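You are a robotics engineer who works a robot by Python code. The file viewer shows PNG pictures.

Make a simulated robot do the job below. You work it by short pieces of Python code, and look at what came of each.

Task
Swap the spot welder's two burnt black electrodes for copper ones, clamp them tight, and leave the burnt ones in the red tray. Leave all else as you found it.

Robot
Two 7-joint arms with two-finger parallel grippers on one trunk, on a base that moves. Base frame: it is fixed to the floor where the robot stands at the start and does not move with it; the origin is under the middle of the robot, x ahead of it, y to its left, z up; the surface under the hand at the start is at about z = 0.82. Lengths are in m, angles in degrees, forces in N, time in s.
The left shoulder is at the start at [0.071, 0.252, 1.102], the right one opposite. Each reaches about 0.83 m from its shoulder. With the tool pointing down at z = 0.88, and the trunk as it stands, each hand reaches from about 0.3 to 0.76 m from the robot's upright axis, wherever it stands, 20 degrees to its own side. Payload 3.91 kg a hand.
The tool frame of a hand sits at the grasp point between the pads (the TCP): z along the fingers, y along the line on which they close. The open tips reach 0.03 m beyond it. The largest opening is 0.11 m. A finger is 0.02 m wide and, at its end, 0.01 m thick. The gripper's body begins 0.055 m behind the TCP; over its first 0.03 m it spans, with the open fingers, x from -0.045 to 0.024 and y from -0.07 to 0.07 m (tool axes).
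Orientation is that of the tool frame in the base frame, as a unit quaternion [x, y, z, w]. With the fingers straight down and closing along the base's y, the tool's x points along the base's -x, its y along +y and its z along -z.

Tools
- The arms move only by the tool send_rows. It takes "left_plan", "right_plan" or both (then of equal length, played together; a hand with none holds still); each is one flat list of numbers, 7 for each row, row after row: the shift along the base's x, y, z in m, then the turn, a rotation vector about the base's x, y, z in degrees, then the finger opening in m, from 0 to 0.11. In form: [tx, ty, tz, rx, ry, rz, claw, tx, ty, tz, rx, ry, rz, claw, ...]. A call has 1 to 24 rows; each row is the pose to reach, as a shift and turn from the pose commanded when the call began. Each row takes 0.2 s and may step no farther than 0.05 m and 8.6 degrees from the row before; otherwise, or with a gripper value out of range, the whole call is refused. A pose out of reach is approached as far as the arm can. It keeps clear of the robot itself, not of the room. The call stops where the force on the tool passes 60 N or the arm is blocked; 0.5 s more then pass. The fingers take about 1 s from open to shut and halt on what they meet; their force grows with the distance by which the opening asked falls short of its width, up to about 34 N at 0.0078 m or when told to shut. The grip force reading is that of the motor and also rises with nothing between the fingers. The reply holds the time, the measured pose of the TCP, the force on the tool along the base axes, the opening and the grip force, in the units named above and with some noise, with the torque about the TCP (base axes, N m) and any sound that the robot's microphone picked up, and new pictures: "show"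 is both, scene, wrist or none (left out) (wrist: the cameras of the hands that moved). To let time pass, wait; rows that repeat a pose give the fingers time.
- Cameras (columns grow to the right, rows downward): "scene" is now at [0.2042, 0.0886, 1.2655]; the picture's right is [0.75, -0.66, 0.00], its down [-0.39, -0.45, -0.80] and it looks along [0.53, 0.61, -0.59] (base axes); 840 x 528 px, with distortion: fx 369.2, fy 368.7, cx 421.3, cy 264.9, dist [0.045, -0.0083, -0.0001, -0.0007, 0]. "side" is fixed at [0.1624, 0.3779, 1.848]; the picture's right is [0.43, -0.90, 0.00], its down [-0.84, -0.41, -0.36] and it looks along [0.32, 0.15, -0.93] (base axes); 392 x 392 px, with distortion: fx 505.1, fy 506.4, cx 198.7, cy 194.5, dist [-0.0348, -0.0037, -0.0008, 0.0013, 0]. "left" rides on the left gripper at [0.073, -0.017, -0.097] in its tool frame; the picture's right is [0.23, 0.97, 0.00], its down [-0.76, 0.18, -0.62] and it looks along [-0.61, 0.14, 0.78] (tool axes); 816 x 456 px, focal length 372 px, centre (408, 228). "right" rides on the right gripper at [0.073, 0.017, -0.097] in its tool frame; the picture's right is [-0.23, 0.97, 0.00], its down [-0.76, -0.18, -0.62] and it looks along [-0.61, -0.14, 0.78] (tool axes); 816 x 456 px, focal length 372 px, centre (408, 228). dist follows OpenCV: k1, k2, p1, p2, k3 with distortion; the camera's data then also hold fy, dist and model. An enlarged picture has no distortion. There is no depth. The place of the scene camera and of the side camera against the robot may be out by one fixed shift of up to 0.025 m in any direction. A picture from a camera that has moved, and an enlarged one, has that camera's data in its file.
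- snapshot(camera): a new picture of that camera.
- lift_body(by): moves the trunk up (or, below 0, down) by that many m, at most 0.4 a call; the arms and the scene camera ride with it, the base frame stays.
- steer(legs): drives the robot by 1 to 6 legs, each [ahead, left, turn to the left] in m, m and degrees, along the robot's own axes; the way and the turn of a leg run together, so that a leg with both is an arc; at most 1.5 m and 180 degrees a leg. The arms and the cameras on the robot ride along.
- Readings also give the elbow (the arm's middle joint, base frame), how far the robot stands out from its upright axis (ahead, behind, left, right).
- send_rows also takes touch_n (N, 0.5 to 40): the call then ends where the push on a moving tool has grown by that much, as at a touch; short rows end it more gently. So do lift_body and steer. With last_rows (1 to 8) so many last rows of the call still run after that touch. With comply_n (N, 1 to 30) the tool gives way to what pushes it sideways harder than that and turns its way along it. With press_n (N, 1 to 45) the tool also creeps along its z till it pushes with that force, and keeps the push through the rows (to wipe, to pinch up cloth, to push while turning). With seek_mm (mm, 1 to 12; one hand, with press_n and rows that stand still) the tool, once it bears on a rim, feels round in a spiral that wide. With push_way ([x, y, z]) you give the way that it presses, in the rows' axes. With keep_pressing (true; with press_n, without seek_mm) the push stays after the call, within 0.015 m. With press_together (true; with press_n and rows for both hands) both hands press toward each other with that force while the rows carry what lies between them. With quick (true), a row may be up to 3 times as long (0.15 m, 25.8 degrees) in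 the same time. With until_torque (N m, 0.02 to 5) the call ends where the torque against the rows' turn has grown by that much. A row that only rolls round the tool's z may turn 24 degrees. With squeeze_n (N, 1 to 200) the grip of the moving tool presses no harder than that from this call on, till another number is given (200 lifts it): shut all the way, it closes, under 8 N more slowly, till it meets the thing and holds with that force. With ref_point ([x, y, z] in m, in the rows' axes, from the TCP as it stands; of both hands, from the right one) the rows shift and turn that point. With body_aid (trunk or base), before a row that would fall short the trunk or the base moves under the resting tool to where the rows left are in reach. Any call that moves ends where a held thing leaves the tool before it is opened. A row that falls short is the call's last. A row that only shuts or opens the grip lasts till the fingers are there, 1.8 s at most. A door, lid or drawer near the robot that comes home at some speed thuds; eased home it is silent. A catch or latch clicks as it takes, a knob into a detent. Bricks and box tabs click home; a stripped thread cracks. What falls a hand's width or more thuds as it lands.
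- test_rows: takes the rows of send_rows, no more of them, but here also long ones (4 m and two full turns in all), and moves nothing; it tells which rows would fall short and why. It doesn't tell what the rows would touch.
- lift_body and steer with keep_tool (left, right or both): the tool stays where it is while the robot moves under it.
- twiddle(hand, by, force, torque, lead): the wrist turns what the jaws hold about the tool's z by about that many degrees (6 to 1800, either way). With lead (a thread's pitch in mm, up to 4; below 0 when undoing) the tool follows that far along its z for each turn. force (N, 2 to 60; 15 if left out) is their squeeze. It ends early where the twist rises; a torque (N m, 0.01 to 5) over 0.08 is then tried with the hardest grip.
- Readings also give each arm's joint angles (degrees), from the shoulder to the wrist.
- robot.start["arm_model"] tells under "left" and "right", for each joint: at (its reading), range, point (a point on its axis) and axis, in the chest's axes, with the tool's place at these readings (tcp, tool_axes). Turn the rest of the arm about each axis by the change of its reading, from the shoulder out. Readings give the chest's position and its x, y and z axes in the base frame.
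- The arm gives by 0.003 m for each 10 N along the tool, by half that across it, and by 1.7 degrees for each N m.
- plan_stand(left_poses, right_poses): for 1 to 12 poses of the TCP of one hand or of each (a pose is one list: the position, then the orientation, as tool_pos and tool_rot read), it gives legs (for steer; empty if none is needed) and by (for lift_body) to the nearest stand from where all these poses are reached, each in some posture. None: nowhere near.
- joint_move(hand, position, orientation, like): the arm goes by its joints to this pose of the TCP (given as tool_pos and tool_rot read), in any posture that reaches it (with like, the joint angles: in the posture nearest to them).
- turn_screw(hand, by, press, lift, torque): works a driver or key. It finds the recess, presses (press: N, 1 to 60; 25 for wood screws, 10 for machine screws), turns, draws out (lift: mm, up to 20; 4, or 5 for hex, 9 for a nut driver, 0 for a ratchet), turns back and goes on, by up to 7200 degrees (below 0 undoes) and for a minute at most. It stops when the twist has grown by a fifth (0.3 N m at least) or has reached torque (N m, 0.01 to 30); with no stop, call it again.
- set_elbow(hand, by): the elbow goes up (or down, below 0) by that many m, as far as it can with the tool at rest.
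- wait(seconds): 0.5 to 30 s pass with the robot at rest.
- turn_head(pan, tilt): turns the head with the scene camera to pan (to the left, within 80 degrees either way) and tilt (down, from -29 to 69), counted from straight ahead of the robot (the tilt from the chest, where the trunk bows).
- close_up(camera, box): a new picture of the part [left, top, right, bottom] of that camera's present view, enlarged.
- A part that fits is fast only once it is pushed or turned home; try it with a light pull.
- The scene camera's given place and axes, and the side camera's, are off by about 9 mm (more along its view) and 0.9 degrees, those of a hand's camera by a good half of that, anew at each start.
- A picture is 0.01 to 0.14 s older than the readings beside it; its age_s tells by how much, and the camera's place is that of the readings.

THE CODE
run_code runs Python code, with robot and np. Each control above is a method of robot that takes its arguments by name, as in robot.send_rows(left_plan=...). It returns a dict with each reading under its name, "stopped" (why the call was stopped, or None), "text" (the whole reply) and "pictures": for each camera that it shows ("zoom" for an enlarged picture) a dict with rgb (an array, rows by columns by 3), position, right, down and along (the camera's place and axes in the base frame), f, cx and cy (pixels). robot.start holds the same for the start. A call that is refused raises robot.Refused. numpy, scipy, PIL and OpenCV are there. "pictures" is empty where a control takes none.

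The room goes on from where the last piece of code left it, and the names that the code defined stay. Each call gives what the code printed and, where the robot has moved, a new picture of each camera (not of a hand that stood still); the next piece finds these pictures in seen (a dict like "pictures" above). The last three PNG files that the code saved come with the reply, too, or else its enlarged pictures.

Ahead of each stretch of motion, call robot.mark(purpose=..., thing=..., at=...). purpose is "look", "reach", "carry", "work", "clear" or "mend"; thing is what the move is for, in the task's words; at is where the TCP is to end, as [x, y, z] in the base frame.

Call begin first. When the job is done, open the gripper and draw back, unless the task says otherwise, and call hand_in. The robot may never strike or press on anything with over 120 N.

Request:
begin()

```text
The code runs in /workdir/runs/start0.
clock: 0.0
left_tool_pos: [0.304, 0.3715, 1.1413]
left_tool_rot: [0.0, 1.0, 0.0, 0.0]
left_contact_force: [-0.3, 0.4, 0.2]
left_ft_torque: [-0.04, 0.0, -0.02]
left_gripper_width: 0.11
left_grip_force: 0.0
left_joint angles: [44.5, 116.8, 17.5, 125.3, 131.0, -99.2, 39.3]
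left_elbow: [0.0558, 0.5467, 1.2628]
right_tool_pos: [0.4634, 0.0525, 1.121]
right_tool_rot: [0.0, 1.0, 0.0, 0.001]
right_contact_force: [0.6, -0.2, 0.3]
right_ft_torque: [-0.02, 0.02, 0.01]
right_gripper_width: 0.1103
right_grip_force: 0.2
right_joint angles: [131.8, -0.8, -67.8, 76.8, -82.4, 113.9, -98.4]
right_elbow: [0.3935, -0.2193, 1.1828]
trunk travel left (down, up): [-0.366, 0.148]
robot x, y, heading: [0.0005, -0.002, 0.1]
stands out: [0.51, 0.302, 0.626, 0.315]
chest position: [0.054, 0.0001, 1.1123]
chest axes: [[0.8694, 0.0, -0.4942], [0.0, 1.0, 0.0], [0.4942, 0.0, 0.8694]]
head pan, tilt: [48.9, 36.5]
at 0 s; pictures: scene, right, left, side
```

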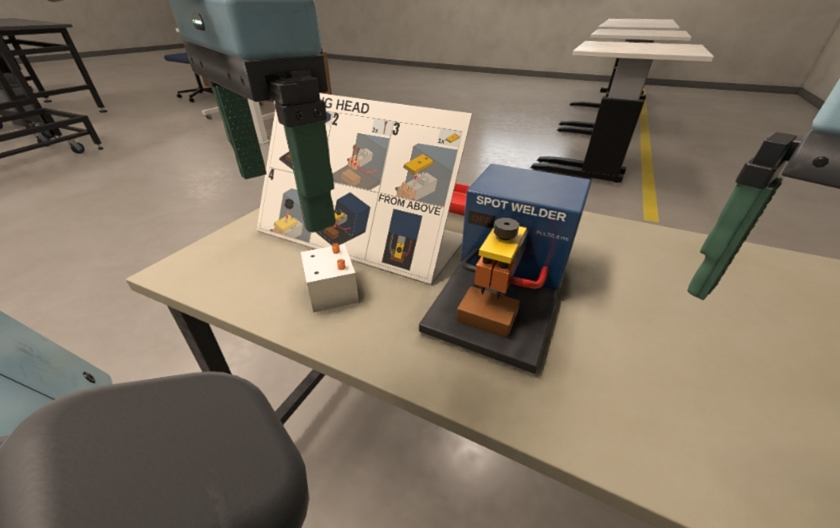

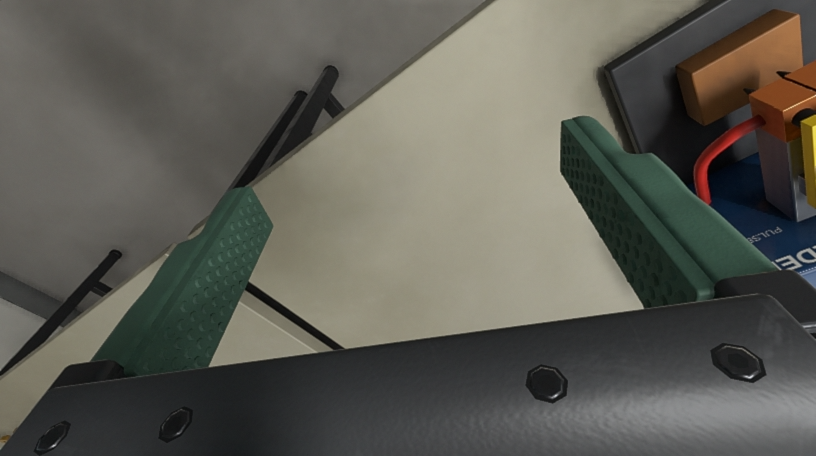

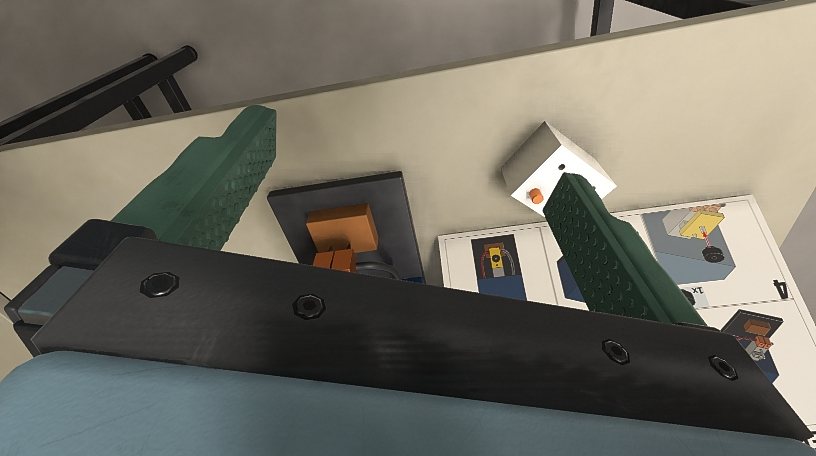

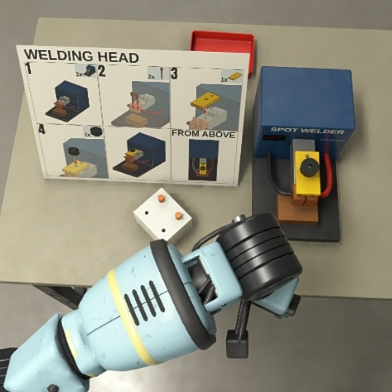

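```python
from PIL import Image
def sv(r,name,key='zoom'):
    p=r['pictures'][key]; Image.fromarray(p['rgb']).save(name); return p
z1=sv(robot.close_up(camera='side',box=[10,40,140,190]),'a.png')
z2=sv(robot.close_up(camera='side',box=[120,40,260,190]),'b.png')
z3=sv(robot.close_up(camera='side',box=[240,110,370,250]),'c.png')
print({k:v for k,v in z1.items() if k!='rgb'}, z1['rgb'].shape)
print(robot.start.keys())
print(robot.start['arm_model'])
```

```text
{'position': array([0.1624, 0.3779, 1.848 ]), 'right': array([ 0.434 , -0.9009,  0.    ]), 'down': array([-0.842 , -0.4056, -0.3557]), 'along': array([ 0.3204,  0.1544, -0.9346]), 'f': 1311.9, 'cx': 519.6, 'cy': 403.5, 'age_s': 0.08} (392, 392, 3)
dict_keys(['stopped', 'text', 'clock', 'left_tool_pos', 'left_tool_rot', 'left_contact_force', 'left_ft_torque', 'left_gripper_width', 'left_grip_force', 'left_joint angles', 'left_elbow', 'right_tool_pos', 'right_tool_rot', 'right_contact_force', 'right_ft_torque', 'right_gripper_width', 'right_grip_force', 'right_joint angles', 'right_elbow', 'trunk travel left (down, up)', 'robot x, y, heading', 'stands out', 'chest position', 'chest axes', 'head pan, tilt', 'pictures', 'arm_model'])
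{'left': {'at': [44.55, 116.83, 17.48, 125.25, 130.99, -99.23, 39.35], 'range': [[-66.0, 170.0], [-23.0, 147.0], [-147.0, 147.0], [2.0, 144.0], [-164.0, 164.0], [-115.0, 115.0], [-172.0, 172.0]], 'point': [[0.02, 0.182, 0.0], [0.02, 0.252, 0.0], [-0.0116, 0.3411, 0.0321], [-0.0706, 0.5449, 0.1329], [-0.0124, 0.5029, 0.2064], [0.1096, 0.3722, 0.3144], [0.1368, 0.3722, 0.2665]], 'axis': [[0.0, -1.0, 0.0], [0.7127, 0.0, 0.7015], [0.3167, -0.8923, -0.3217], [0.8111, 0.4306, -0.3959], [-0.5844, 0.6258, -0.5167], [-0.5511, -0.7734, -0.3134], [-0.4942, -0.0001, 0.8693]], 'slides': [False, False, False, False, False, False, False], 'tcp': [0.2035, 0.3722, 0.1492], 'tool_axes': [[-0.8693, -0.0001, -0.4942], [-0.0001, 1.0, 0.0], [0.4942, 0.0001, -0.8693]]}, 'right': {'at': [131.84, -0.77, -67.78, 76.79, -82.37, 113.94, -98.42], 'range': [[-66.0, 170.0], [-23.0, 147.0], [-147.0, 147.0], [2.0, 144.0], [-164.0, 164.0], [-115.0, 115.0], [-172.0, 172.0]], 'point': [[0.02, -0.182, 0.0], [0.02, -0.252, 0.0], [0.0944, -0.2507, 0.0666], [0.2601, -0.2197, 0.2302], [0.2753, -0.1368, 0.2889], [0.2576, 0.0521, 0.3764], [0.2849, 0.0521, 0.3286]], 'axis': [[0.0, -1.0, 0.0], [0.6671, 0.0, -0.745], [0.7449, 0.0135, 0.667], [-0.6137, -0.3782, 0.693], [-0.0845, 0.9042, 0.4186], [-0.8595, 0.1464, -0.4897], [0.495, -0.0002, -0.8689]], 'slides': [False, False, False, False, False, False, False], 'tcp': [0.3517, 0.052, 0.2113], 'tool_axes': [[-0.8689, -0.0001, -0.495], [0.0, 1.0, -0.0002], [0.495, -0.0002, -0.8689]]}}
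at 0 s; pictures: a.png, b.png, c.png
```

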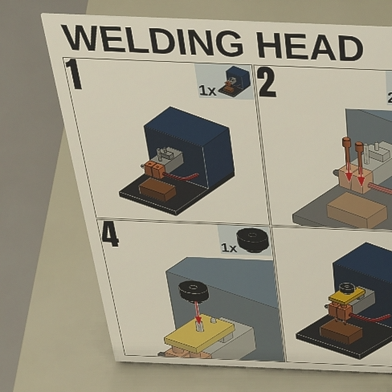

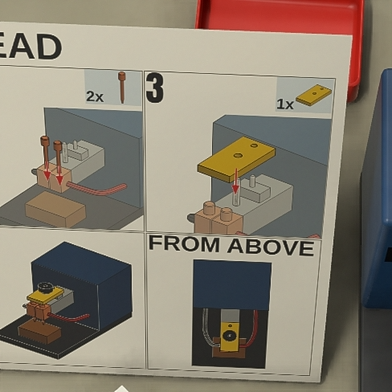

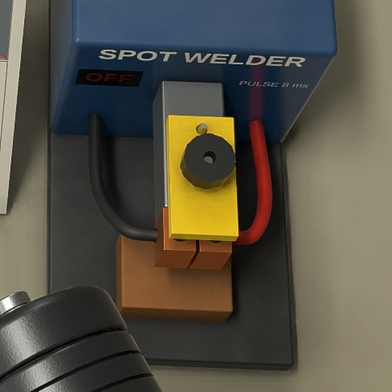

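```python
def zz(cam,box,name,up=2):
    p=robot.close_up(camera=cam,box=box)['pictures']['zoom']
    im=Image.fromarray(p['rgb'])
    if up!=1: im=im.resize((im.width*up,im.height*up),Image.LANCZOS)
    im.save(name); return p
zz('side',[100,62,170,132],'a.png')
zz('side',[172,62,242,132],'b.png')
zz('side',[45,122,115,192],'c.png');
```

```text
at 0 s; pictures: a.png, b.png, c.png
```

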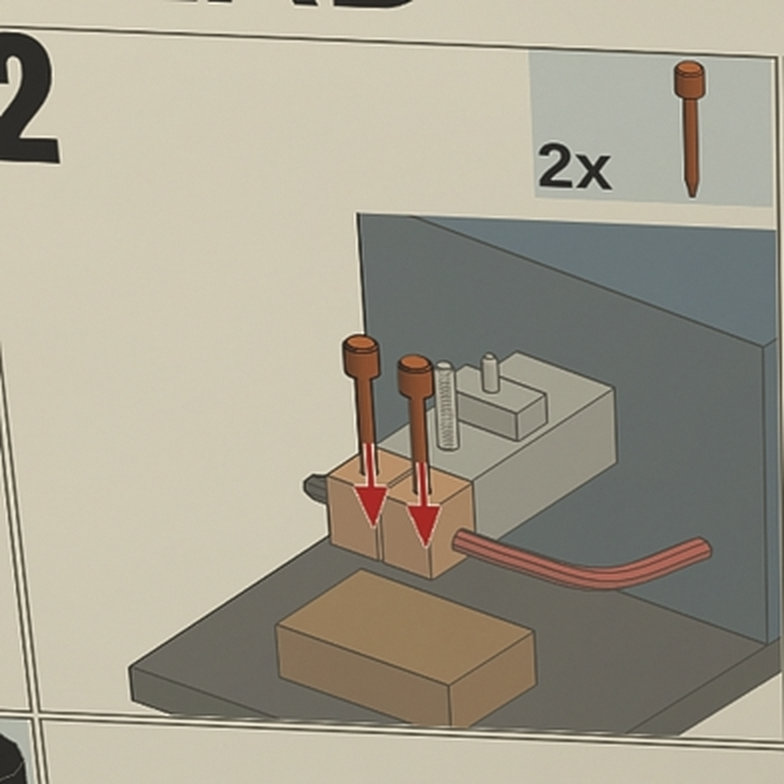

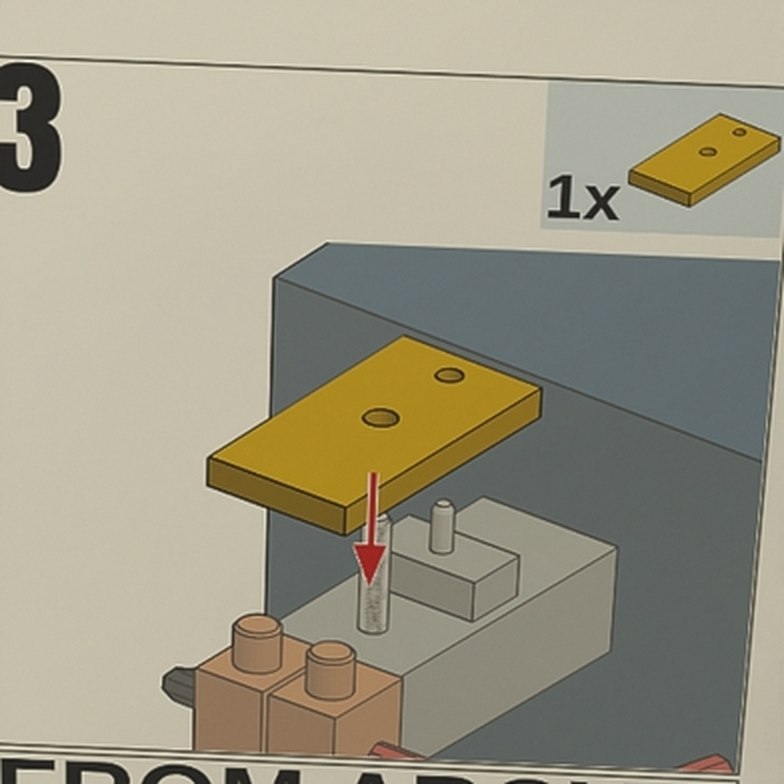

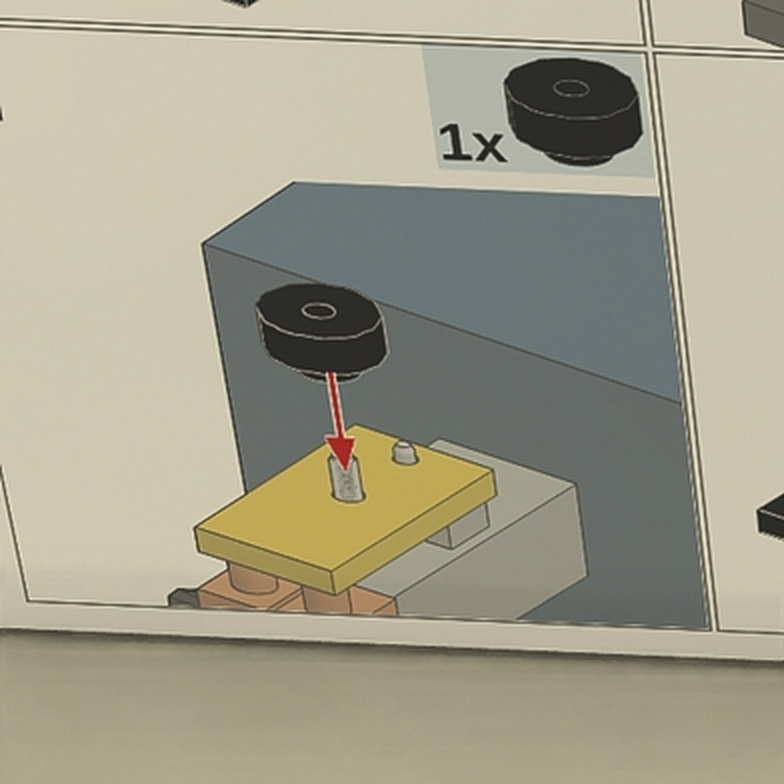

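```python
s1=zz('scene',[420,205,600,345],'a.png',1)
s2=zz('scene',[275,230,405,320],'b.png',1)
s3=zz('right',[640,0,816,228],'c.png',1)
for s in (s1,s2,s3): print({k:v for k,v in s.items() if k!='rgb'}, s['rgb'].shape)
```

```text
{'position': array([0.2042, 0.0886, 1.2655]), 'right': array([ 0.7535, -0.6574,  0.    ]), 'down': array([-0.3909, -0.448 , -0.8041]), 'along': array([ 0.5286,  0.6059, -0.5945]), 'f': 1386.9, 'cx': 89.7, 'cy': 225.0, 'age_s': 0.019} (526, 840, 3)
{'position': array([0.2042, 0.0886, 1.2655]), 'right': array([ 0.7535, -0.6574,  0.    ]), 'down': array([-0.3909, -0.448 , -0.8041]), 'along': array([ 0.5286,  0.6059, -0.5945]), 'f': 2157.5, 'cx': 891.8, 'cy': 203.8, 'age_s': 0.019} (526, 840, 3)
{'position': array([0.3909, 0.0704, 1.2204]), 'right': array([ 2.264e-01,  9.741e-01, -4.000e-04]), 'down': array([ 0.761 , -0.1766,  0.6243]), 'along': array([ 0.608 , -0.1417, -0.7811]), 'f': 744.1, 'cx': 0.0, 'cy': 456.0, 'age_s': 0.041} (456, 816, 3)
at 0 s; pictures: a.png, b.png, c.png
```

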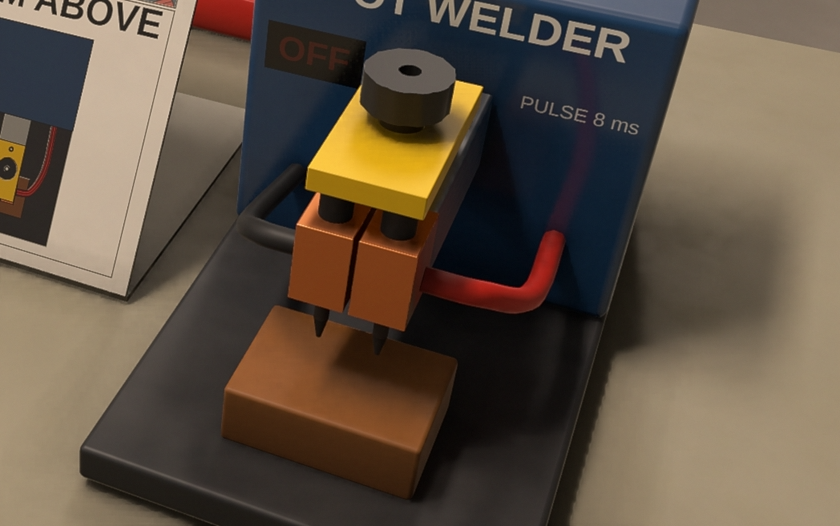

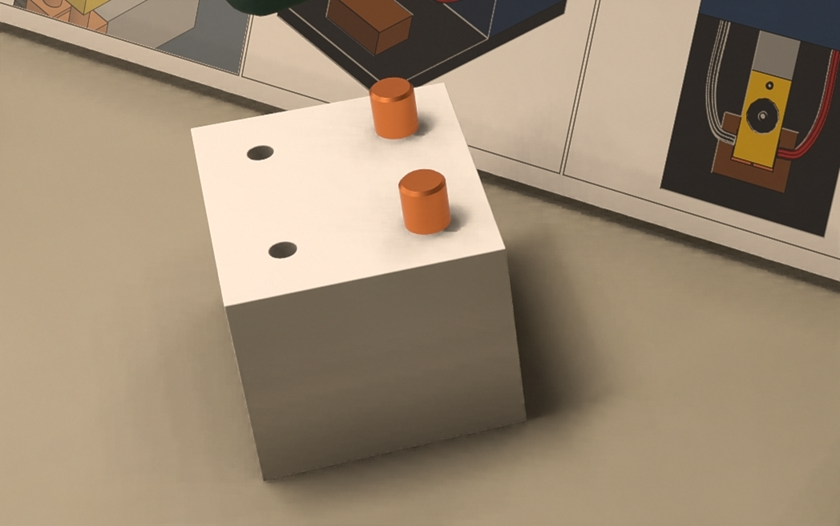

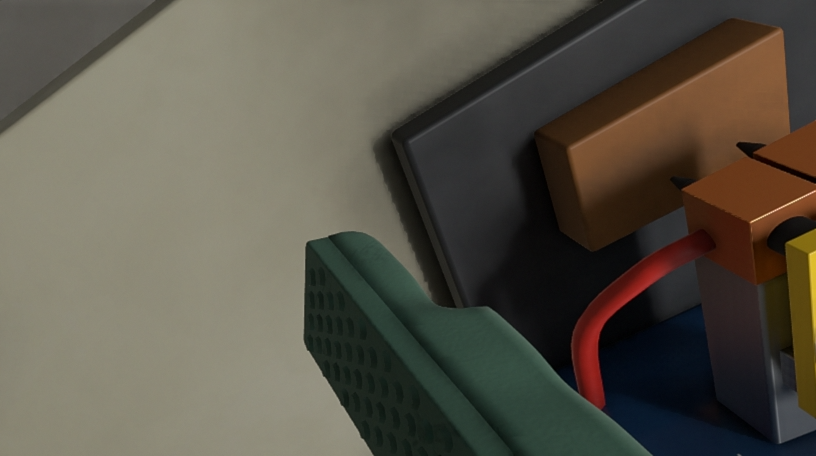

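```python
import cv2
from scipy.spatial.transform import Rotation as Rot
def ray(p,u,v):
    x=(u-p['cx'])/p['f']; y=(v-p['cy'])/p.get('fy',p['f'])
    if 'dist' in p and p['dist'] is not None:
        K=np.array([[p['f'],0,p['cx']],[0,p.get('fy',p['f']),p['cy']],[0,0,1]])
        x,y=cv2.undistortPoints(np.array([[[u,v]]],float),K,np.array(p['dist'],float))[0,0]
    d=np.array(p['along'])+x*np.array(p['right'])+y*np.array(p['down'])
    return np.array(p['position']),d/np.linalg.norm(d)
def tri(*rs):
    A=np.zeros((3,3));b=np.zeros(3)
    for o,d in rs:
        M=np.eye(3)-np.outer(d,d);A+=M;b+=M@o
    X=np.linalg.solve(A,b)
    return X,[np.linalg.norm(np.cross(X-o,d)) for o,d in rs]
def atz(r,z):
    o,d=r; return o+d*(z-o[2])/d[2]
np.set_printoptions(precision=4,suppress=True)
d1=zz('side',[275,140,345,210],'a.png',2)
d2=zz('side',[128,178,198,248],'b.png',2)
l1=zz('left',[250,150,450,290],'c.png',1)
for s in (d1,d2,l1): print({k:v for k,v in s.items() if k!='rgb'}, s['rgb'].shape)
print({k:v for k,v in robot.start['pictures']['side'].items() if k!='rgb'})
```

```text
{'position': array([0.1624, 0.3779, 1.848 ]), 'right': array([ 0.434 , -0.9009,  0.    ]), 'down': array([-0.842 , -0.4056, -0.3557]), 'along': array([ 0.3204,  0.1544, -0.9346]), 'f': 2817.3, 'cx': -425.8, 'cy': 304.5, 'age_s': 0.08} (392, 392, 3)
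{'position': array([0.1624, 0.3779, 1.848 ]), 'right': array([ 0.434 , -0.9009,  0.    ]), 'down': array([-0.842 , -0.4056, -0.3557]), 'along': array([ 0.3204,  0.1544, -0.9346]), 'f': 2820.6, 'cx': 395.6, 'cy': 92.7, 'age_s': 0.08} (392, 392, 3)
{'position': array([0.2306, 0.3553, 1.2389]), 'right': array([-0.2272,  0.9738,  0.0015]), 'down': array([0.7631, 0.177 , 0.6217]), 'along': array([ 0.6051,  0.1425, -0.7833]), 'f': 1211.9, 'cx': 596.9, 'cy': 254.1, 'age_s': 0.054} (456, 816, 3)
{'position': array([0.1624, 0.3779, 1.848 ]), 'right': array([ 0.434 , -0.9009,  0.    ]), 'down': array([-0.842 , -0.4056, -0.3557]), 'along': array([ 0.3204,  0.1544, -0.9346]), 'f': 505.1, 'cx': 198.7, 'cy': 194.5, 'fy': 506.4, 'dist': array([-0.0348, -0.0037, -0.0008,  0.0013,  0.    ]), 'model': 'radial', 'age_s': 0.08}
at 0 s; pictures: a.png, b.png, c.png
```

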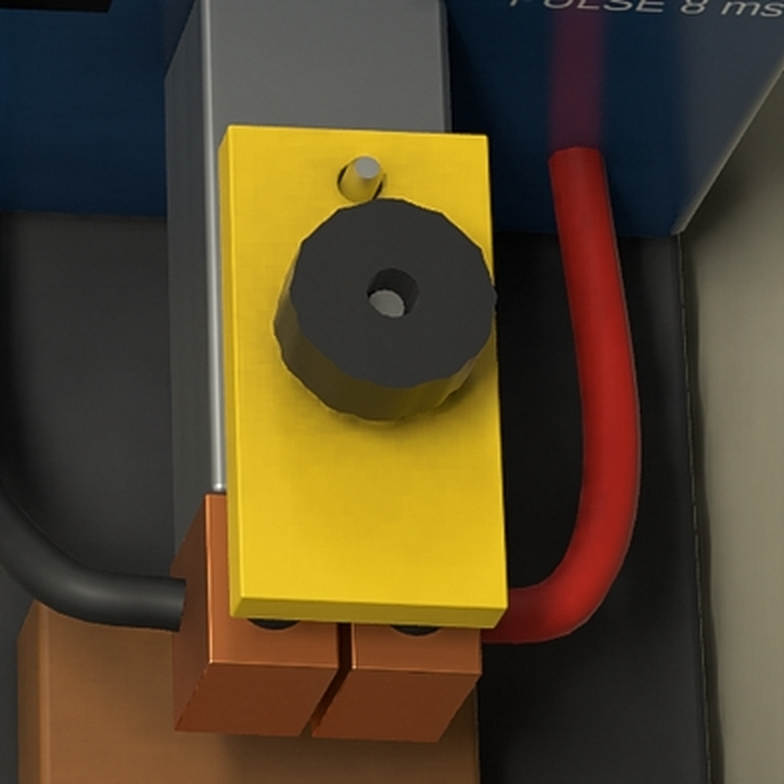

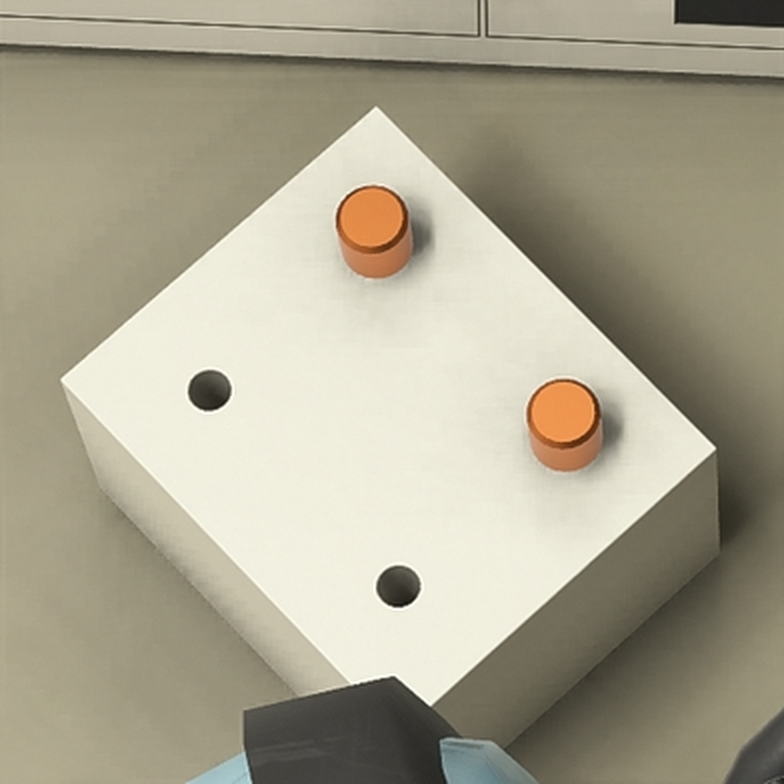

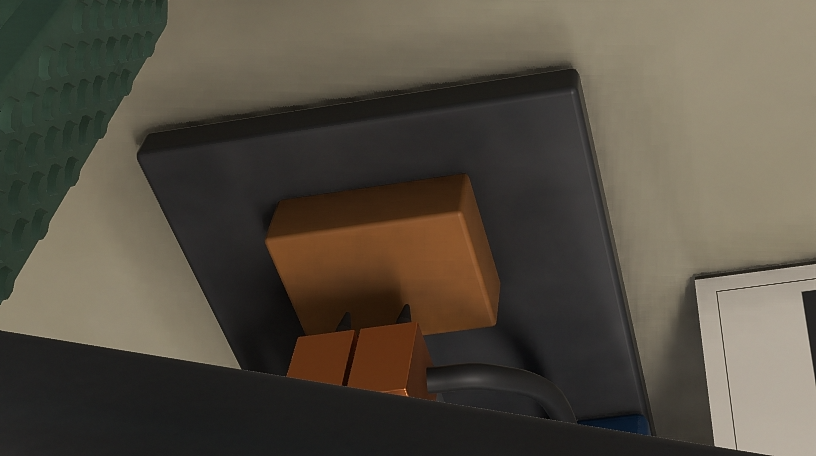

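```python
l2=zz('left',[490,110,630,220],'a.png',1)
s4=zz('scene',[450,212,560,300],'b.png',1)
d3=zz('side',[180,15,270,105],'c.png',2)
for s in (l2,s4,d3): print({k:v for k,v in s.items() if k!='rgb'}, s['rgb'].shape)
```

```text
{'position': array([0.2306, 0.3553, 1.2389]), 'right': array([-0.2272,  0.9738,  0.0015]), 'down': array([0.7631, 0.177 , 0.6217]), 'along': array([ 0.6051,  0.1425, -0.7833]), 'f': 1542.4, 'cx': -222.1, 'cy': 489.2, 'age_s': 0.054} (456, 816, 3)
{'position': array([0.2042, 0.0886, 1.2655]), 'right': array([ 0.7535, -0.6574,  0.    ]), 'down': array([-0.3909, -0.448 , -0.8041]), 'along': array([ 0.5286,  0.6059, -0.5945]), 'f': 2204.3, 'cx': -77.7, 'cy': 315.9, 'age_s': 0.019} (526, 840, 3)
{'position': array([0.1624, 0.3779, 1.848 ]), 'right': array([ 0.434 , -0.9009,  0.    ]), 'down': array([-0.842 , -0.4056, -0.3557]), 'along': array([ 0.3204,  0.1544, -0.9346]), 'f': 2189.7, 'cx': 81.8, 'cy': 779.2, 'age_s': 0.08} (392, 392, 3)
at 0 s; pictures: a.png, b.png, c.png
```

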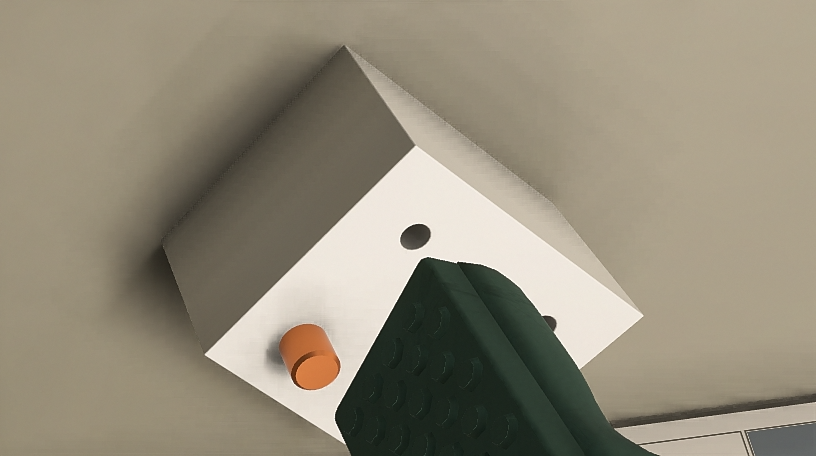

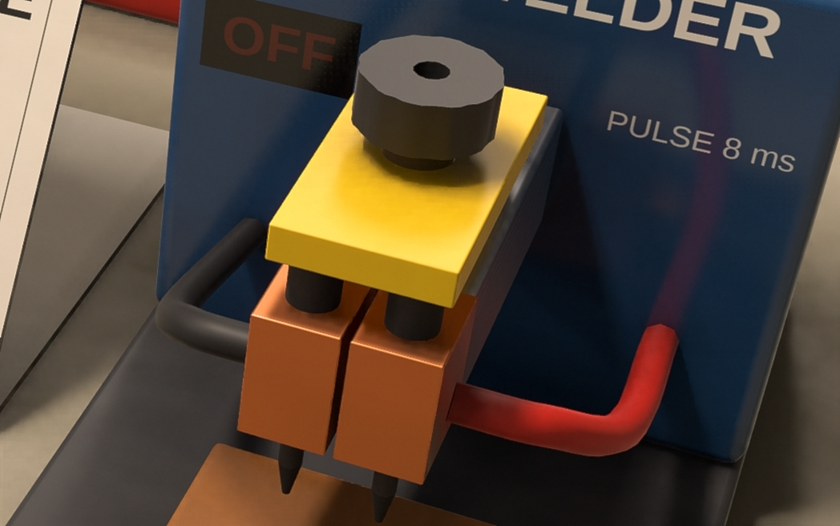

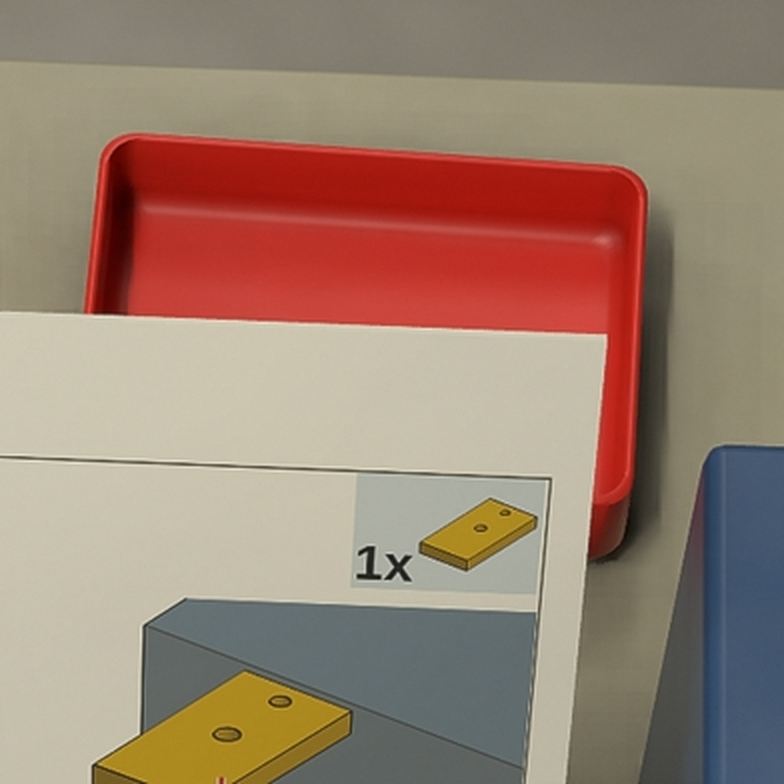

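```python
from scipy.optimize import least_squares
OBS=[]  # (camname, pic, toolR or None, name,u,v)
def add(cam,p,d,sc=1):
    for n,(u,v) in d.items(): OBS.append((cam,{k:v_ for k,v_ in p.items() if k!='rgb'},n,u/sc,v/sc))
add('scene',s2,dict(A=(191,129),B=(444,83),C=(505,249),D=(225,305),Db=(264,480),Cb=(526,420),hA=(260,152),hD=(283,250),eB=(392,87),eC=(422,179)))
add('side',d2,dict(B=(376,106),A=(61,380),C=(717,448),hA=(209,390),hD=(398,586),eB=(372,216),eC=(563,411),Cb=(720,552)),2)
add('left',l2,dict(D=(415,145),Db=(345,45),C=(205,354),Cb=(163,243),A=(643,316),hD=(415,236),eC=(317,372)))
add('side',d1,dict(pBL=(229,126),pBR=(488,135),pFL=(241,598),pFR=(507,608),nut=(393,292),hTL=(211,662),hTR=(479,673),hBL=(175,729),hBR=(438,742)),2)
add('scene',s4,dict(pFL=(270,223),pFR=(459,273),pBR=(548,95),nut=(431,70),tL=(286,492),tR=(380,521),hBL=(238,430),hBR=(424,484),hTR=(445,367),hTL=(252,316)))
add('scene',s1,dict(aFL=(224,391),aFR=(418,452),aBR=(458,360),aBL=(274,306)))
add('left',l1,dict(aFL=(463,211),aFR=(266,239),aBL=(497,325),tL=(407,305),tR=(348,313),hBL=(416,321),hBR=(298,337)))
add('right',s3,dict(aFR=(569,147),aFL=(782,29),aBR=(592,251),tL=(738,145),tR=(671,180),hBR=(683,192),hTR=(751,222)))
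CAMS=['scene','side','left','right']
SIG={'scene':(0.012,0.9),'side':(0.012,0.9),'left':(0.004,0.45),'right':(0.004,0.45)}
def corr(p,e):
    M=np.array([p['right'],p['down'],p['along']]).T
    U,_,Vt=np.linalg.svd(M);M=U@Vt
    q=dict(p); q['position']=np.array(p['position'])+M@e[:3]
    M2=M@Rot.from_rotvec(e[3:]).as_matrix(); q['right'],q['down'],q['along']=M2.T
    return q
def proj(p,X):
    d=np.array(X)-p['position']; z=d@p['along']
    return np.array([p['cx']+p['f']*(d@p['right'])/z,p['cy']+p.get('fy',p['f'])*(d@p['down'])/z])
def BA(extra=None,verbose=True):
    names=sorted({o[2] for o in OBS})
    X0=[]
    for n in names:
        rs=[ray(o[1],o[3],o[4]) for o in OBS if o[2]==n]
        X0.append(tri(*rs)[0] if len(rs)>1 else atz(rs[0],0.93))
    def f(x):
        E={c:x[6*i:6*i+6] for i,c in enumerate(CAMS)}
        P={n:x[24+3*i:27+3*i] for i,n in enumerate(names)}
        r=[]
        for c,p,n,u,v in OBS: r+=list((proj(corr(p,E[c]),P[n])-[u,v])/(0.8 if c=='side' else 1.5))
        for c in CAMS: r+=list(E[c][:3]/SIG[c][0])+list(np.degrees(E[c][3:])/SIG[c][1])
        if extra: r+=extra(P,E)
        return np.array(r)
    s=least_squares(f,np.r_[np.zeros(24),np.ravel(X0)],x_scale=0.01)
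    x=s.x; cov=np.linalg.pinv(s.jac.T@s.jac); sd=np.sqrt(np.diag(cov))
    E={c:x[6*i:6*i+6] for i,c in enumerate(CAMS)}; P={n:x[24+3*i:27+3*i] for i,n in enumerate(names)}
    if verbose:
        print('cost',s.cost,len(s.fun),'max',np.abs(s.fun).max())
        for c in CAMS: print(c,E[c][:3],np.degrees(E[c][3:]))
        for i,n in enumerate(names): print(n,P[n],sd[24+3*i:27+3*i])
    return P,E,s
def ex(P,E):
    r=[]
    for g in (['A','B','C','D','hA','hD'],['pBL','pBR','pFL','pFR'],['aFL','aFR','aBL','aBR'],['Cb','Db'],['eB','eC'],['tL','tR'],['hTL','hTR'],['hBL','hBR']):
        r+=[(P[n][2]-P[g[0]][2])/0.0002 for n in g[1:]]
    for a,b in (('C','Cb'),('D','Db'),('hTL','hBL'),('hTR','hBR')): r+=list((P[a]-P[b])[:2]/0.0003)
    return r
P,E,s=BA(ex)
```

```text
cost 12.311117708452407 172 max 1.2882163705826744
scene [-0.0066  0.0116  0.0104] [ 0.4573  0.2593 -0.3883]
side [0.0003 0.0035 0.0037] [-0.1349  0.0233  0.0113]
left [ 0.0005  0.0052 -0.0047] [ 0.0426 -0.2988 -0.1825]
right [-0.0013 -0.003   0.0036] [ 0.0466 -0.0194 -0.1855]
A [0.3968 0.6352 0.8856] [0.0039 0.0066 0.0062]
B [0.4681 0.6084 0.8856] [0.0044 0.0063 0.0062]
C [0.436  0.5238 0.8856] [0.004  0.0053 0.0062]
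Cb [0.4361 0.524  0.8221] [0.004  0.0053 0.007 ]
D [0.3648 0.5508 0.8856] [0.0036 0.0055 0.0062]
Db [0.3648 0.5508 0.822 ] [0.0036 0.0055 0.007 ]
aBL [0.5682 0.39   0.8696] [0.0052 0.0042 0.0064]
aBR [0.5994 0.3162 0.8696] [0.0056 0.0038 0.0064]
aFL [0.5134 0.3666 0.8696] [0.0045 0.0039 0.0064]
aFR [0.5446 0.2937 0.8696] [0.0048 0.0035 0.0064]
eB [0.4444 0.596  0.9   ] [0.0041 0.0061 0.006 ]
eC [0.4264 0.5489 0.9   ] [0.0039 0.0055 0.006 ]
hA [0.4065 0.6105 0.8856] [0.0039 0.0063 0.0062]
hBL [0.5358 0.3572 0.9118] [0.0046 0.0038 0.0058]
hBR [0.5538 0.315  0.9118] [0.0048 0.0036 0.0058]
hD [0.3887 0.5632 0.8856] [0.0037 0.0057 0.0062]
hTL [0.5357 0.3571 0.9464] [0.0046 0.0038 0.0054]
hTR [0.5538 0.3152 0.9464] [0.0048 0.0036 0.0054]
nut [0.5896 0.3554 0.9932] [0.0052 0.0039 0.0049]
pBL [0.6177 0.3913 0.9711] [0.0055 0.0042 0.0051]
pBR [0.6353 0.3508 0.9711] [0.0057 0.004  0.0051]
pFL [0.5382 0.3573 0.9711] [0.0046 0.0038 0.0051]
pFR [0.5556 0.3169 0.971 ] [0.0048 0.0036 0.0051]
tL [0.5521 0.3526 0.8856] [0.0049 0.0039 0.0062]
tR [0.5617 0.33   0.8855] [0.005  0.0037 0.0062]
at 0 s; pictures: none, as the robot has not moved
```

```python
S0=corr(robot.start['pictures']['scene'],E['scene']); D0=corr(robot.start['pictures']['side'],E['side'])
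def t2(a,b): return tri(ray(S0,*a),ray(D0,*b))
print('welder top FL',t2((468,190),(262,124)))
print('welder top FR',t2((581,205),(357,127)))
print('welder top BL',t2((491,165),(261,66)))
print('welder top BR',t2((591,178),(351,69)))
print('card TR',t2((471,113),(250,53)))
print('card BR',t2((432,284),(238,187)))
print('card BL',t2((257,230),(43,179)))
c3=corr(d3,E['side'])
for z in (0.85,0.86):
  print('tray',z,[atz(ray(c3,u/2,v/2),z) for u,v in ((105,130),(650,168),(632,505))])
print('tray floor',[atz(ray(c3,u/2,v/2),0.825) for u,v in ((135,210),(615,243))])
print('table',[atz(ray(S0,u,v),0.822) for u,v in ((127,280),(680,527),(839,258),(590,211),(258,208))])
print('table',[atz(ray(D0,u,v),0.822) for u,v in ((0,281),(391,297),(36,17),(391,29))])
zz('scene',[425,160,505,235],'a.png',1)
zz('scene',[440,140,640,380],'b.png',1)
zz('side',[180,15,392,255],'c.png',2);
```

```text
welder top FL (array([0.6324, 0.4696, 0.9914]), [np.float64(0.0002184347483464475), np.float64(0.00021843474834654827)])
welder top FR (array([0.6946, 0.3062, 1.0066]), [np.float64(0.0010840685897830406), np.float64(0.0010840685897829398)])
welder top BL (array([0.7542, 0.5232, 0.9881]), [np.float64(0.0002510729713783644), np.float64(0.0002510729713782797)])
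welder top BR (array([0.82  , 0.3581, 0.9963]), [np.float64(4.620746342965077e-05), np.float64(4.620746342959399e-05)])
card TR (array([0.6998, 0.5353, 1.0889]), [np.float64(0.0011228886501119745), np.float64(0.001122888650111678)])
card BR (array([0.5604, 0.4736, 0.8267]), [np.float64(0.000900810726288398), np.float64(0.0009008107262886991)])
card BL (array([0.3943, 0.8658, 0.8255]), [np.float64(0.002215426593246178), np.float64(0.0022154265932462576)])
tray 0.85 [array([0.8726, 0.7371, 0.85  ]), array([0.9263, 0.5962, 0.85  ]), array([0.824, 0.557, 0.85 ])]
tray 0.86 [array([0.8655, 0.7334, 0.86  ]), array([0.9186, 0.594 , 0.86  ]), array([0.8173, 0.5552, 0.86  ])]
tray floor [array([0.8695, 0.7265, 0.825 ]), array([0.9179, 0.6004, 0.825 ])]
table [array([0.1552, 0.8448, 0.822 ]), array([0.4949, 0.0387, 0.822 ]), array([1.2327, 0.0177, 0.822 ]), array([1.0538, 0.4364, 0.822 ]), array([0.4411, 0.9743, 0.822 ])]
table [array([0.1621, 0.8284, 0.822 ]), array([0.478 , 0.0984, 0.822 ]), array([0.7597, 1.1194, 0.822 ]), array([1.1114, 0.3035, 0.822 ])]
at 0 s; pictures: a.png, b.png, c.png
```

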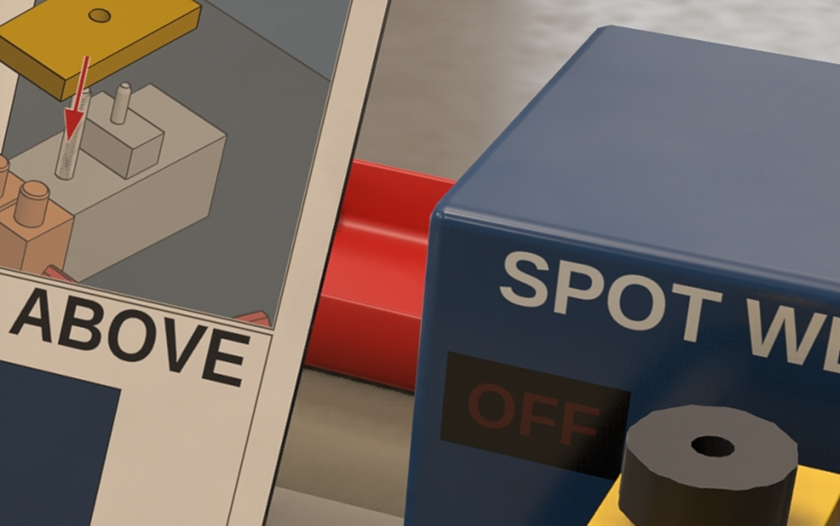

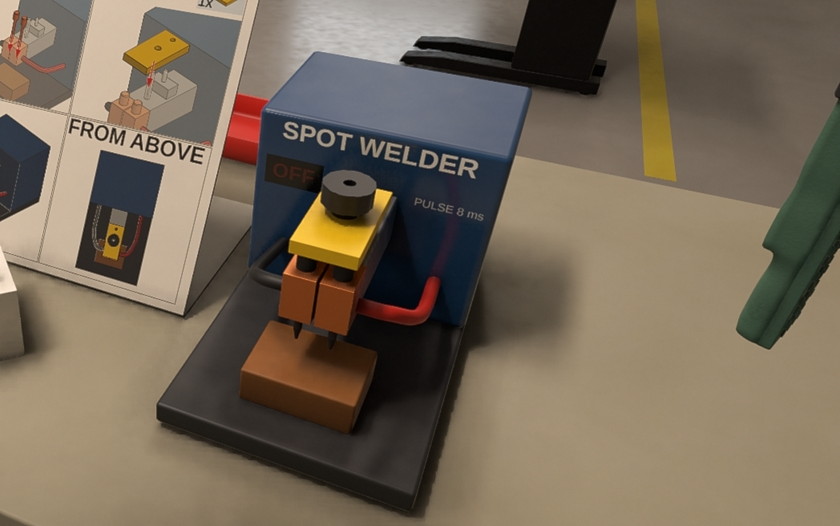

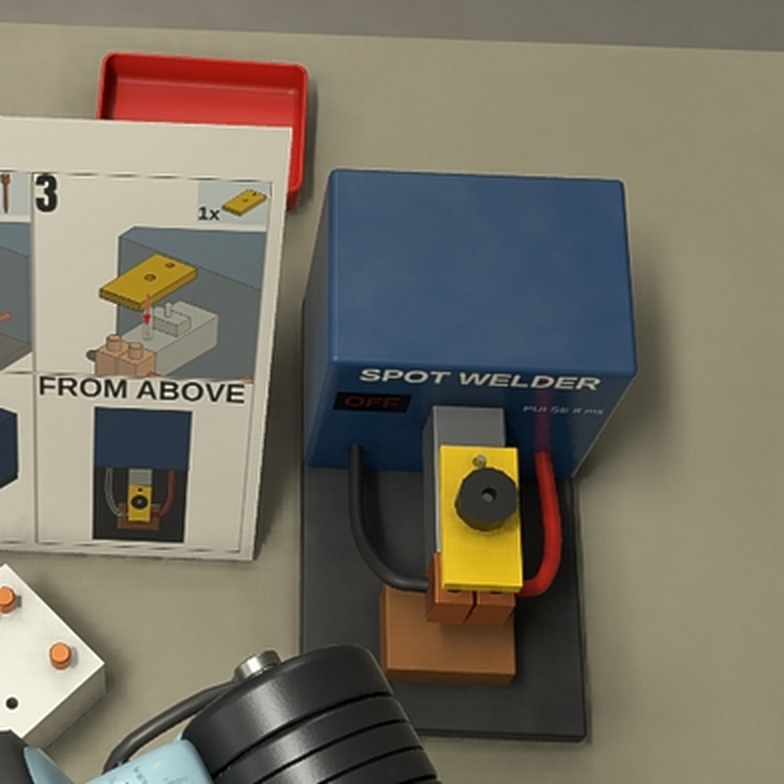

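```python
TH=23.1
ea=np.array([np.cos(np.radians(TH)),np.sin(np.radians(TH)),0]); eb=np.array([-ea[1],ea[0],0]); ez=np.array([0,0,1.])
def W(a,b,z): return a*ea+b*eb+z*ez
def AB(X): return np.array([X[0]*ea[0]+X[1]*ea[1],X[0]*eb[0]+X[1]*eb[1],X[2]])
Rd=Rot.from_quat([0,1,0,0])
def Rt(yaw,tilt=0):  # yaw about z in base, tilt: fingers lean forward
    return Rot.from_euler('z',yaw,degrees=True)*Rot.from_euler('y',-tilt,degrees=True)*Rd
def pose(X,R): return [float(v) for v in list(X)+list(R.as_quat())]
for n in ('nut','eB','eC','tL','tR','pBL','pBR','pFL','pFR'): print(n,AB(P[n]))
for hand in ('left','right'):
  for nm,ps in dict(nut=[pose(P['nut'],Rt(TH))],tray=[pose(W(1.03,0.26,0.91),Rt(TH))],tray30=[pose(W(1.0,0.24,0.90),Rt(TH,30))],tray45=[pose(W(1.0,0.24,0.90),Rt(TH,45))],
      both=[pose(P['nut'],Rt(TH)),pose(W(1.02,0.24,0.91),Rt(TH))],both30=[pose(P['nut'],Rt(TH)),pose(W(1.0,0.24,0.91),Rt(TH,30))]).items():
    try:
        r=robot.plan_stand(**{hand+'_poses':ps}); print(hand,nm,r['text'])
    except Exception as e: print(hand,nm,'ERR',e)
```

```text
nut [0.6817 0.0956 0.9932]
eB [0.6426 0.3738 0.9   ]
eC [0.6076 0.3376 0.9   ]
tL [0.6461 0.1077 0.8856]
tR [0.6462 0.0832 0.8855]
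pBL [0.7216 0.1176 0.9711]
pBR [0.722  0.0734 0.9711]
pFL [0.6352 0.1175 0.9711]
pFR [0.6354 0.0735 0.971 ]
left nut legs: [[0.075, 0.0, 0.0]]
by: 0.0
left tray legs: [[0.3, 0.225, 0.0]]
by: 0.0
left tray30 legs: [[0.225, 0.075, 0.0]]
by: 0.0
left tray45 legs: [[0.15, 0.15, 0.0]]
by: 0.0
left both legs: [[0.3, 0.225, 0.0]]
by: 0.0
left both30 legs: [[0.225, 0.075, 0.0]]
by: 0.0
right nut legs: [[0.225, 0.225, 0.0]]
by: 0.0
right tray legs: [[0.15, 0.45, 0.0], [0.0, 0.0, 60.0]]
by: 0.0
right tray30 legs: [[0.225, 0.375, 0.0], [0.0, 0.0, 30.0]]
by: 0.0
right tray45 legs: [[0.225, 0.45, 0.0], [0.0, 0.0, 15.0]]
by: 0.0
right both legs: [[0.15, 0.3, 0.0], [0.0, 0.0, 90.0]]
by: -0.1
right both30 legs: [[0.225, 0.45, 0.0], [0.0, 0.0, 15.0]]
by: 0.0
at 0 s; pictures: scene, side
```

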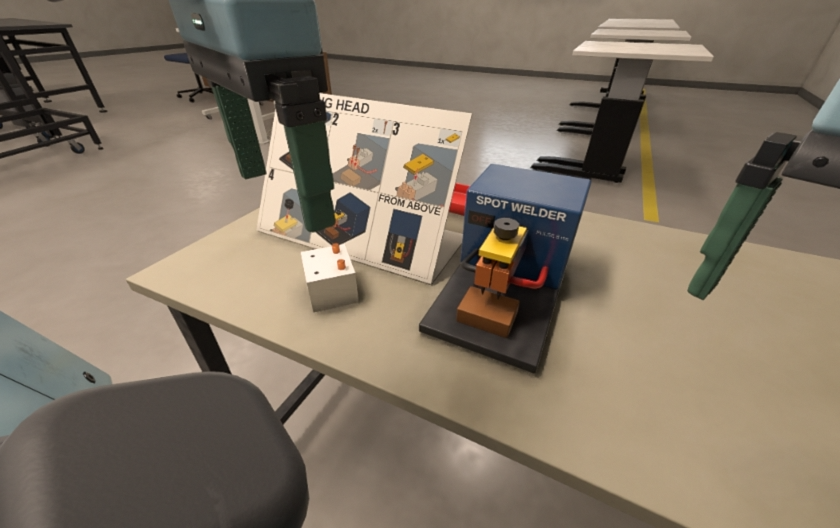

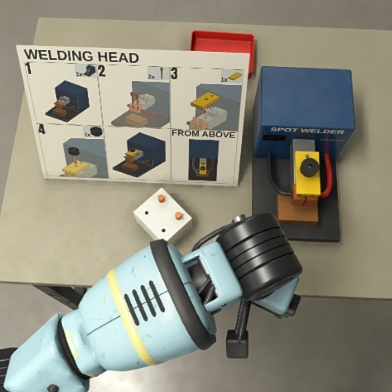

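```python
for hand,b in (('left',0.26),('right',0.0),('right',0.24)):
  for a in (0.95,1.0,1.05,1.1,1.15,1.2,1.3):
    try:
        r=robot.plan_stand(**{hand+'_poses':[pose(W(a,b,0.91),Rt(TH))]})
        L=r.get('legs')
        print(hand,a,b,L,r.get('by'), AB([L[0][0],L[0][1],0]) if L else None)
    except Exception as e: print(hand,a,'ERR',e)
zz('scene',[100,250,560,528],'a.png',1)
zz('left',[0,0,816,456],'b.png',1);
```

```text
left 0.95 0.26 [[0.3, 0.075, 0.0]] 0.0 [ 0.3054 -0.0487  0.    ]
left 1.0 0.26 [[0.3, 0.15, 0.0]] 0.0 [0.3348 0.0203 0.    ]
left 1.05 0.26 [[0.3, 0.15, 0.0], [0.0, 0.0, -15.0]] 0.0 [0.3348 0.0203 0.    ]
left 1.1 0.26 [[0.375, 0.15, 0.0], [0.0, 0.0, -15.0]] 0.1 [ 0.4038 -0.0092  0.    ]
left 1.15 0.26 [[0.375, 0.15, 0.0], [0.0, 0.0, -15.0]] 0.1 [ 0.4038 -0.0092  0.    ]
left 1.2 0.26 [[1.2, 0.525, 0.0]] -0.3 [1.3098 0.0121 0.    ]
left 1.3 0.26 [[1.2, 0.525, 0.0]] -0.3 [1.3098 0.0121 0.    ]
right 0.95 0.0 [[0.3, 0.225, 0.0], [0.0, 0.0, 30.0]] 0.0 [0.3642 0.0893 0.    ]
right 1.0 0.0 [[0.3, 0.3, 0.0], [0.0, 0.0, 30.0]] 0.0 [0.3936 0.1582 0.    ]
right 1.05 0.0 [[0.225, 0.3, 0.0], [0.0, 0.0, 60.0]] 0.0 [0.3247 0.1877 0.    ]
right 1.1 0.0 [[0.3, 0.3, 0.0], [0.0, 0.0, 60.0]] 0.1 [0.3936 0.1582 0.    ]
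right 1.15 0.0 [[1.2, 0.6, 0.0]] -0.3 [1.3392 0.0811 0.    ]
right 1.2 0.0 [[1.2, 0.6, 0.0]] -0.3 [1.3392 0.0811 0.    ]
right 1.3 0.0 [[1.2, 0.675, 0.0]] -0.3 [1.3686 0.1501 0.    ]
right 0.95 0.24 [[0.225, 0.45, 0.0], [0.0, 0.0, 30.0]] 0.0 [0.3835 0.3256 0.    ]
right 1.0 0.24 [[0.225, 0.3, 0.0], [0.0, 0.0, 60.0]] 0.0 [0.3247 0.1877 0.    ]
right 1.05 0.24 [[0.225, 0.45, 0.0], [0.0, 0.0, 60.0]] 0.1 [0.3835 0.3256 0.    ]
right 1.1 0.24 [[0.225, 0.45, 0.0], [0.0, 0.0, 60.0]] 0.1 [0.3835 0.3256 0.    ]
right 1.15 0.24 [[1.2, 0.9, 0.0]] 0.0 [1.4569 0.357  0.    ]
right 1.2 0.24 [[1.2, 0.825, 0.0]] -0.1 [1.4275 0.288  0.    ]
right 1.3 0.24 [[1.125, 0.9, 0.0]] -0.3 [1.3879 0.3865 0.    ]
at 0 s; pictures: scene, side, a.png, b.png
```

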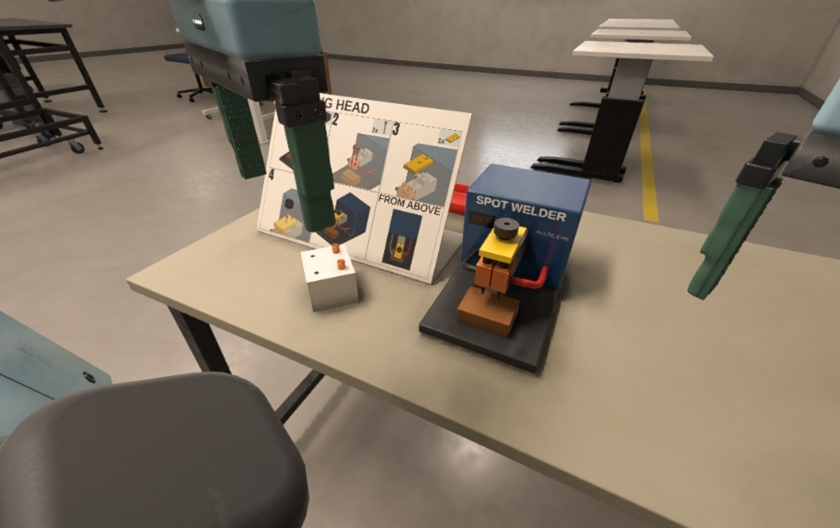

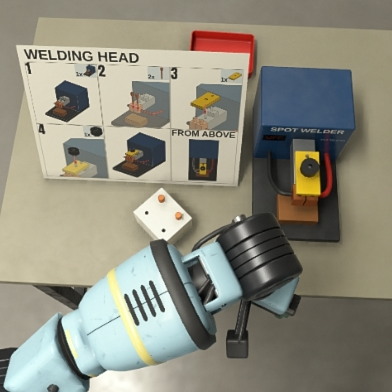

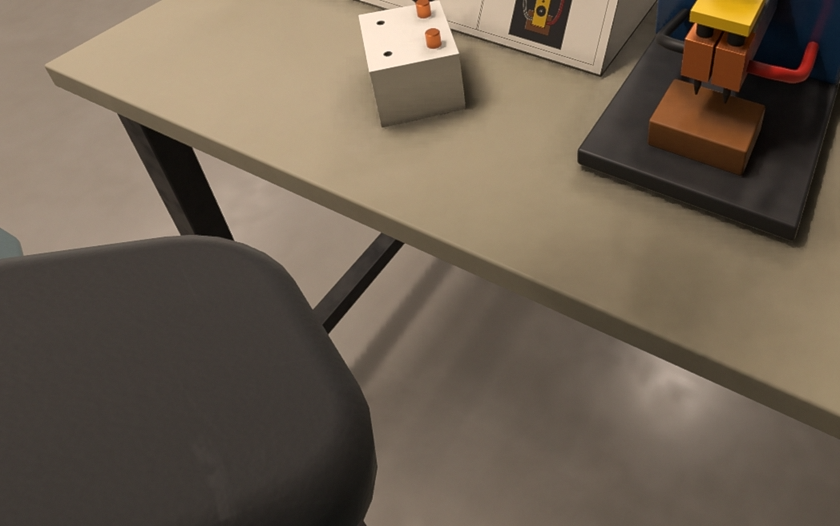

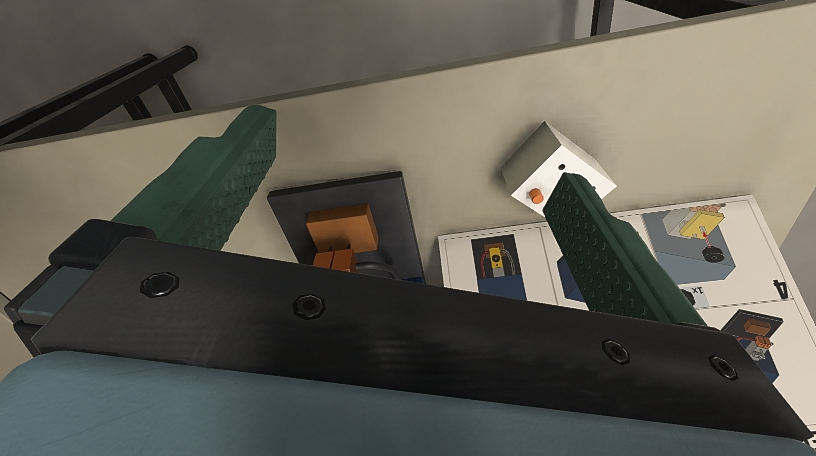

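```python
L0=corr(robot.start['pictures']['left'],E['left']); R0=corr(robot.start['pictures']['right'],E['right'])
for a,b in (((190,50),(331,70)),((150,58),(301,95))):
    X,e=tri(ray(L0,*a),ray(R0,*b)); print(X,AB(X),e)
print(AB(atz(ray(R0,116,254),0)),AB(atz(ray(R0,331,68),0)),AB(atz(ray(R0,301,93),0)))
print(AB(atz(ray(R0,250,287),0.822)),AB(atz(ray(R0,338,349),0.822)))
print('leg',AB(atz(ray(S0,175,312),0.75)), 'rail',AB(atz(ray(S0,315,376),0.15)),AB(atz(ray(S0,278,418),0.15)))
zz('right',[0,0,500,456],'a.png',1)
zz('scene',[500,150,840,528],'b.png',1)
zz('side',[0,250,392,392],'c.png',2);
```

```text
[ 0.6665 -0.2466 -0.0059] [ 0.5163 -0.4883 -0.0059] [np.float64(0.0014039884367203744), np.float64(0.0014039884367205348)]
[ 0.7144 -0.3644  0.0088] [ 0.5141 -0.6155  0.0088] [np.float64(0.0014971921007589206), np.float64(0.0014971921007588822)]
[ 0.5274 -1.7997  0.    ] [ 0.5127 -0.4822  0.    ] [ 0.512  -0.6145  0.    ]
[ 0.5906 -0.5429  0.822 ] [ 0.7936 -0.5457  0.822 ]
leg [0.494  0.6585 0.75  ] rail [0.8137 0.7041 0.15  ] [0.6358 0.7056 0.15  ]
at 0 s; pictures: a.png, b.png, c.png
```

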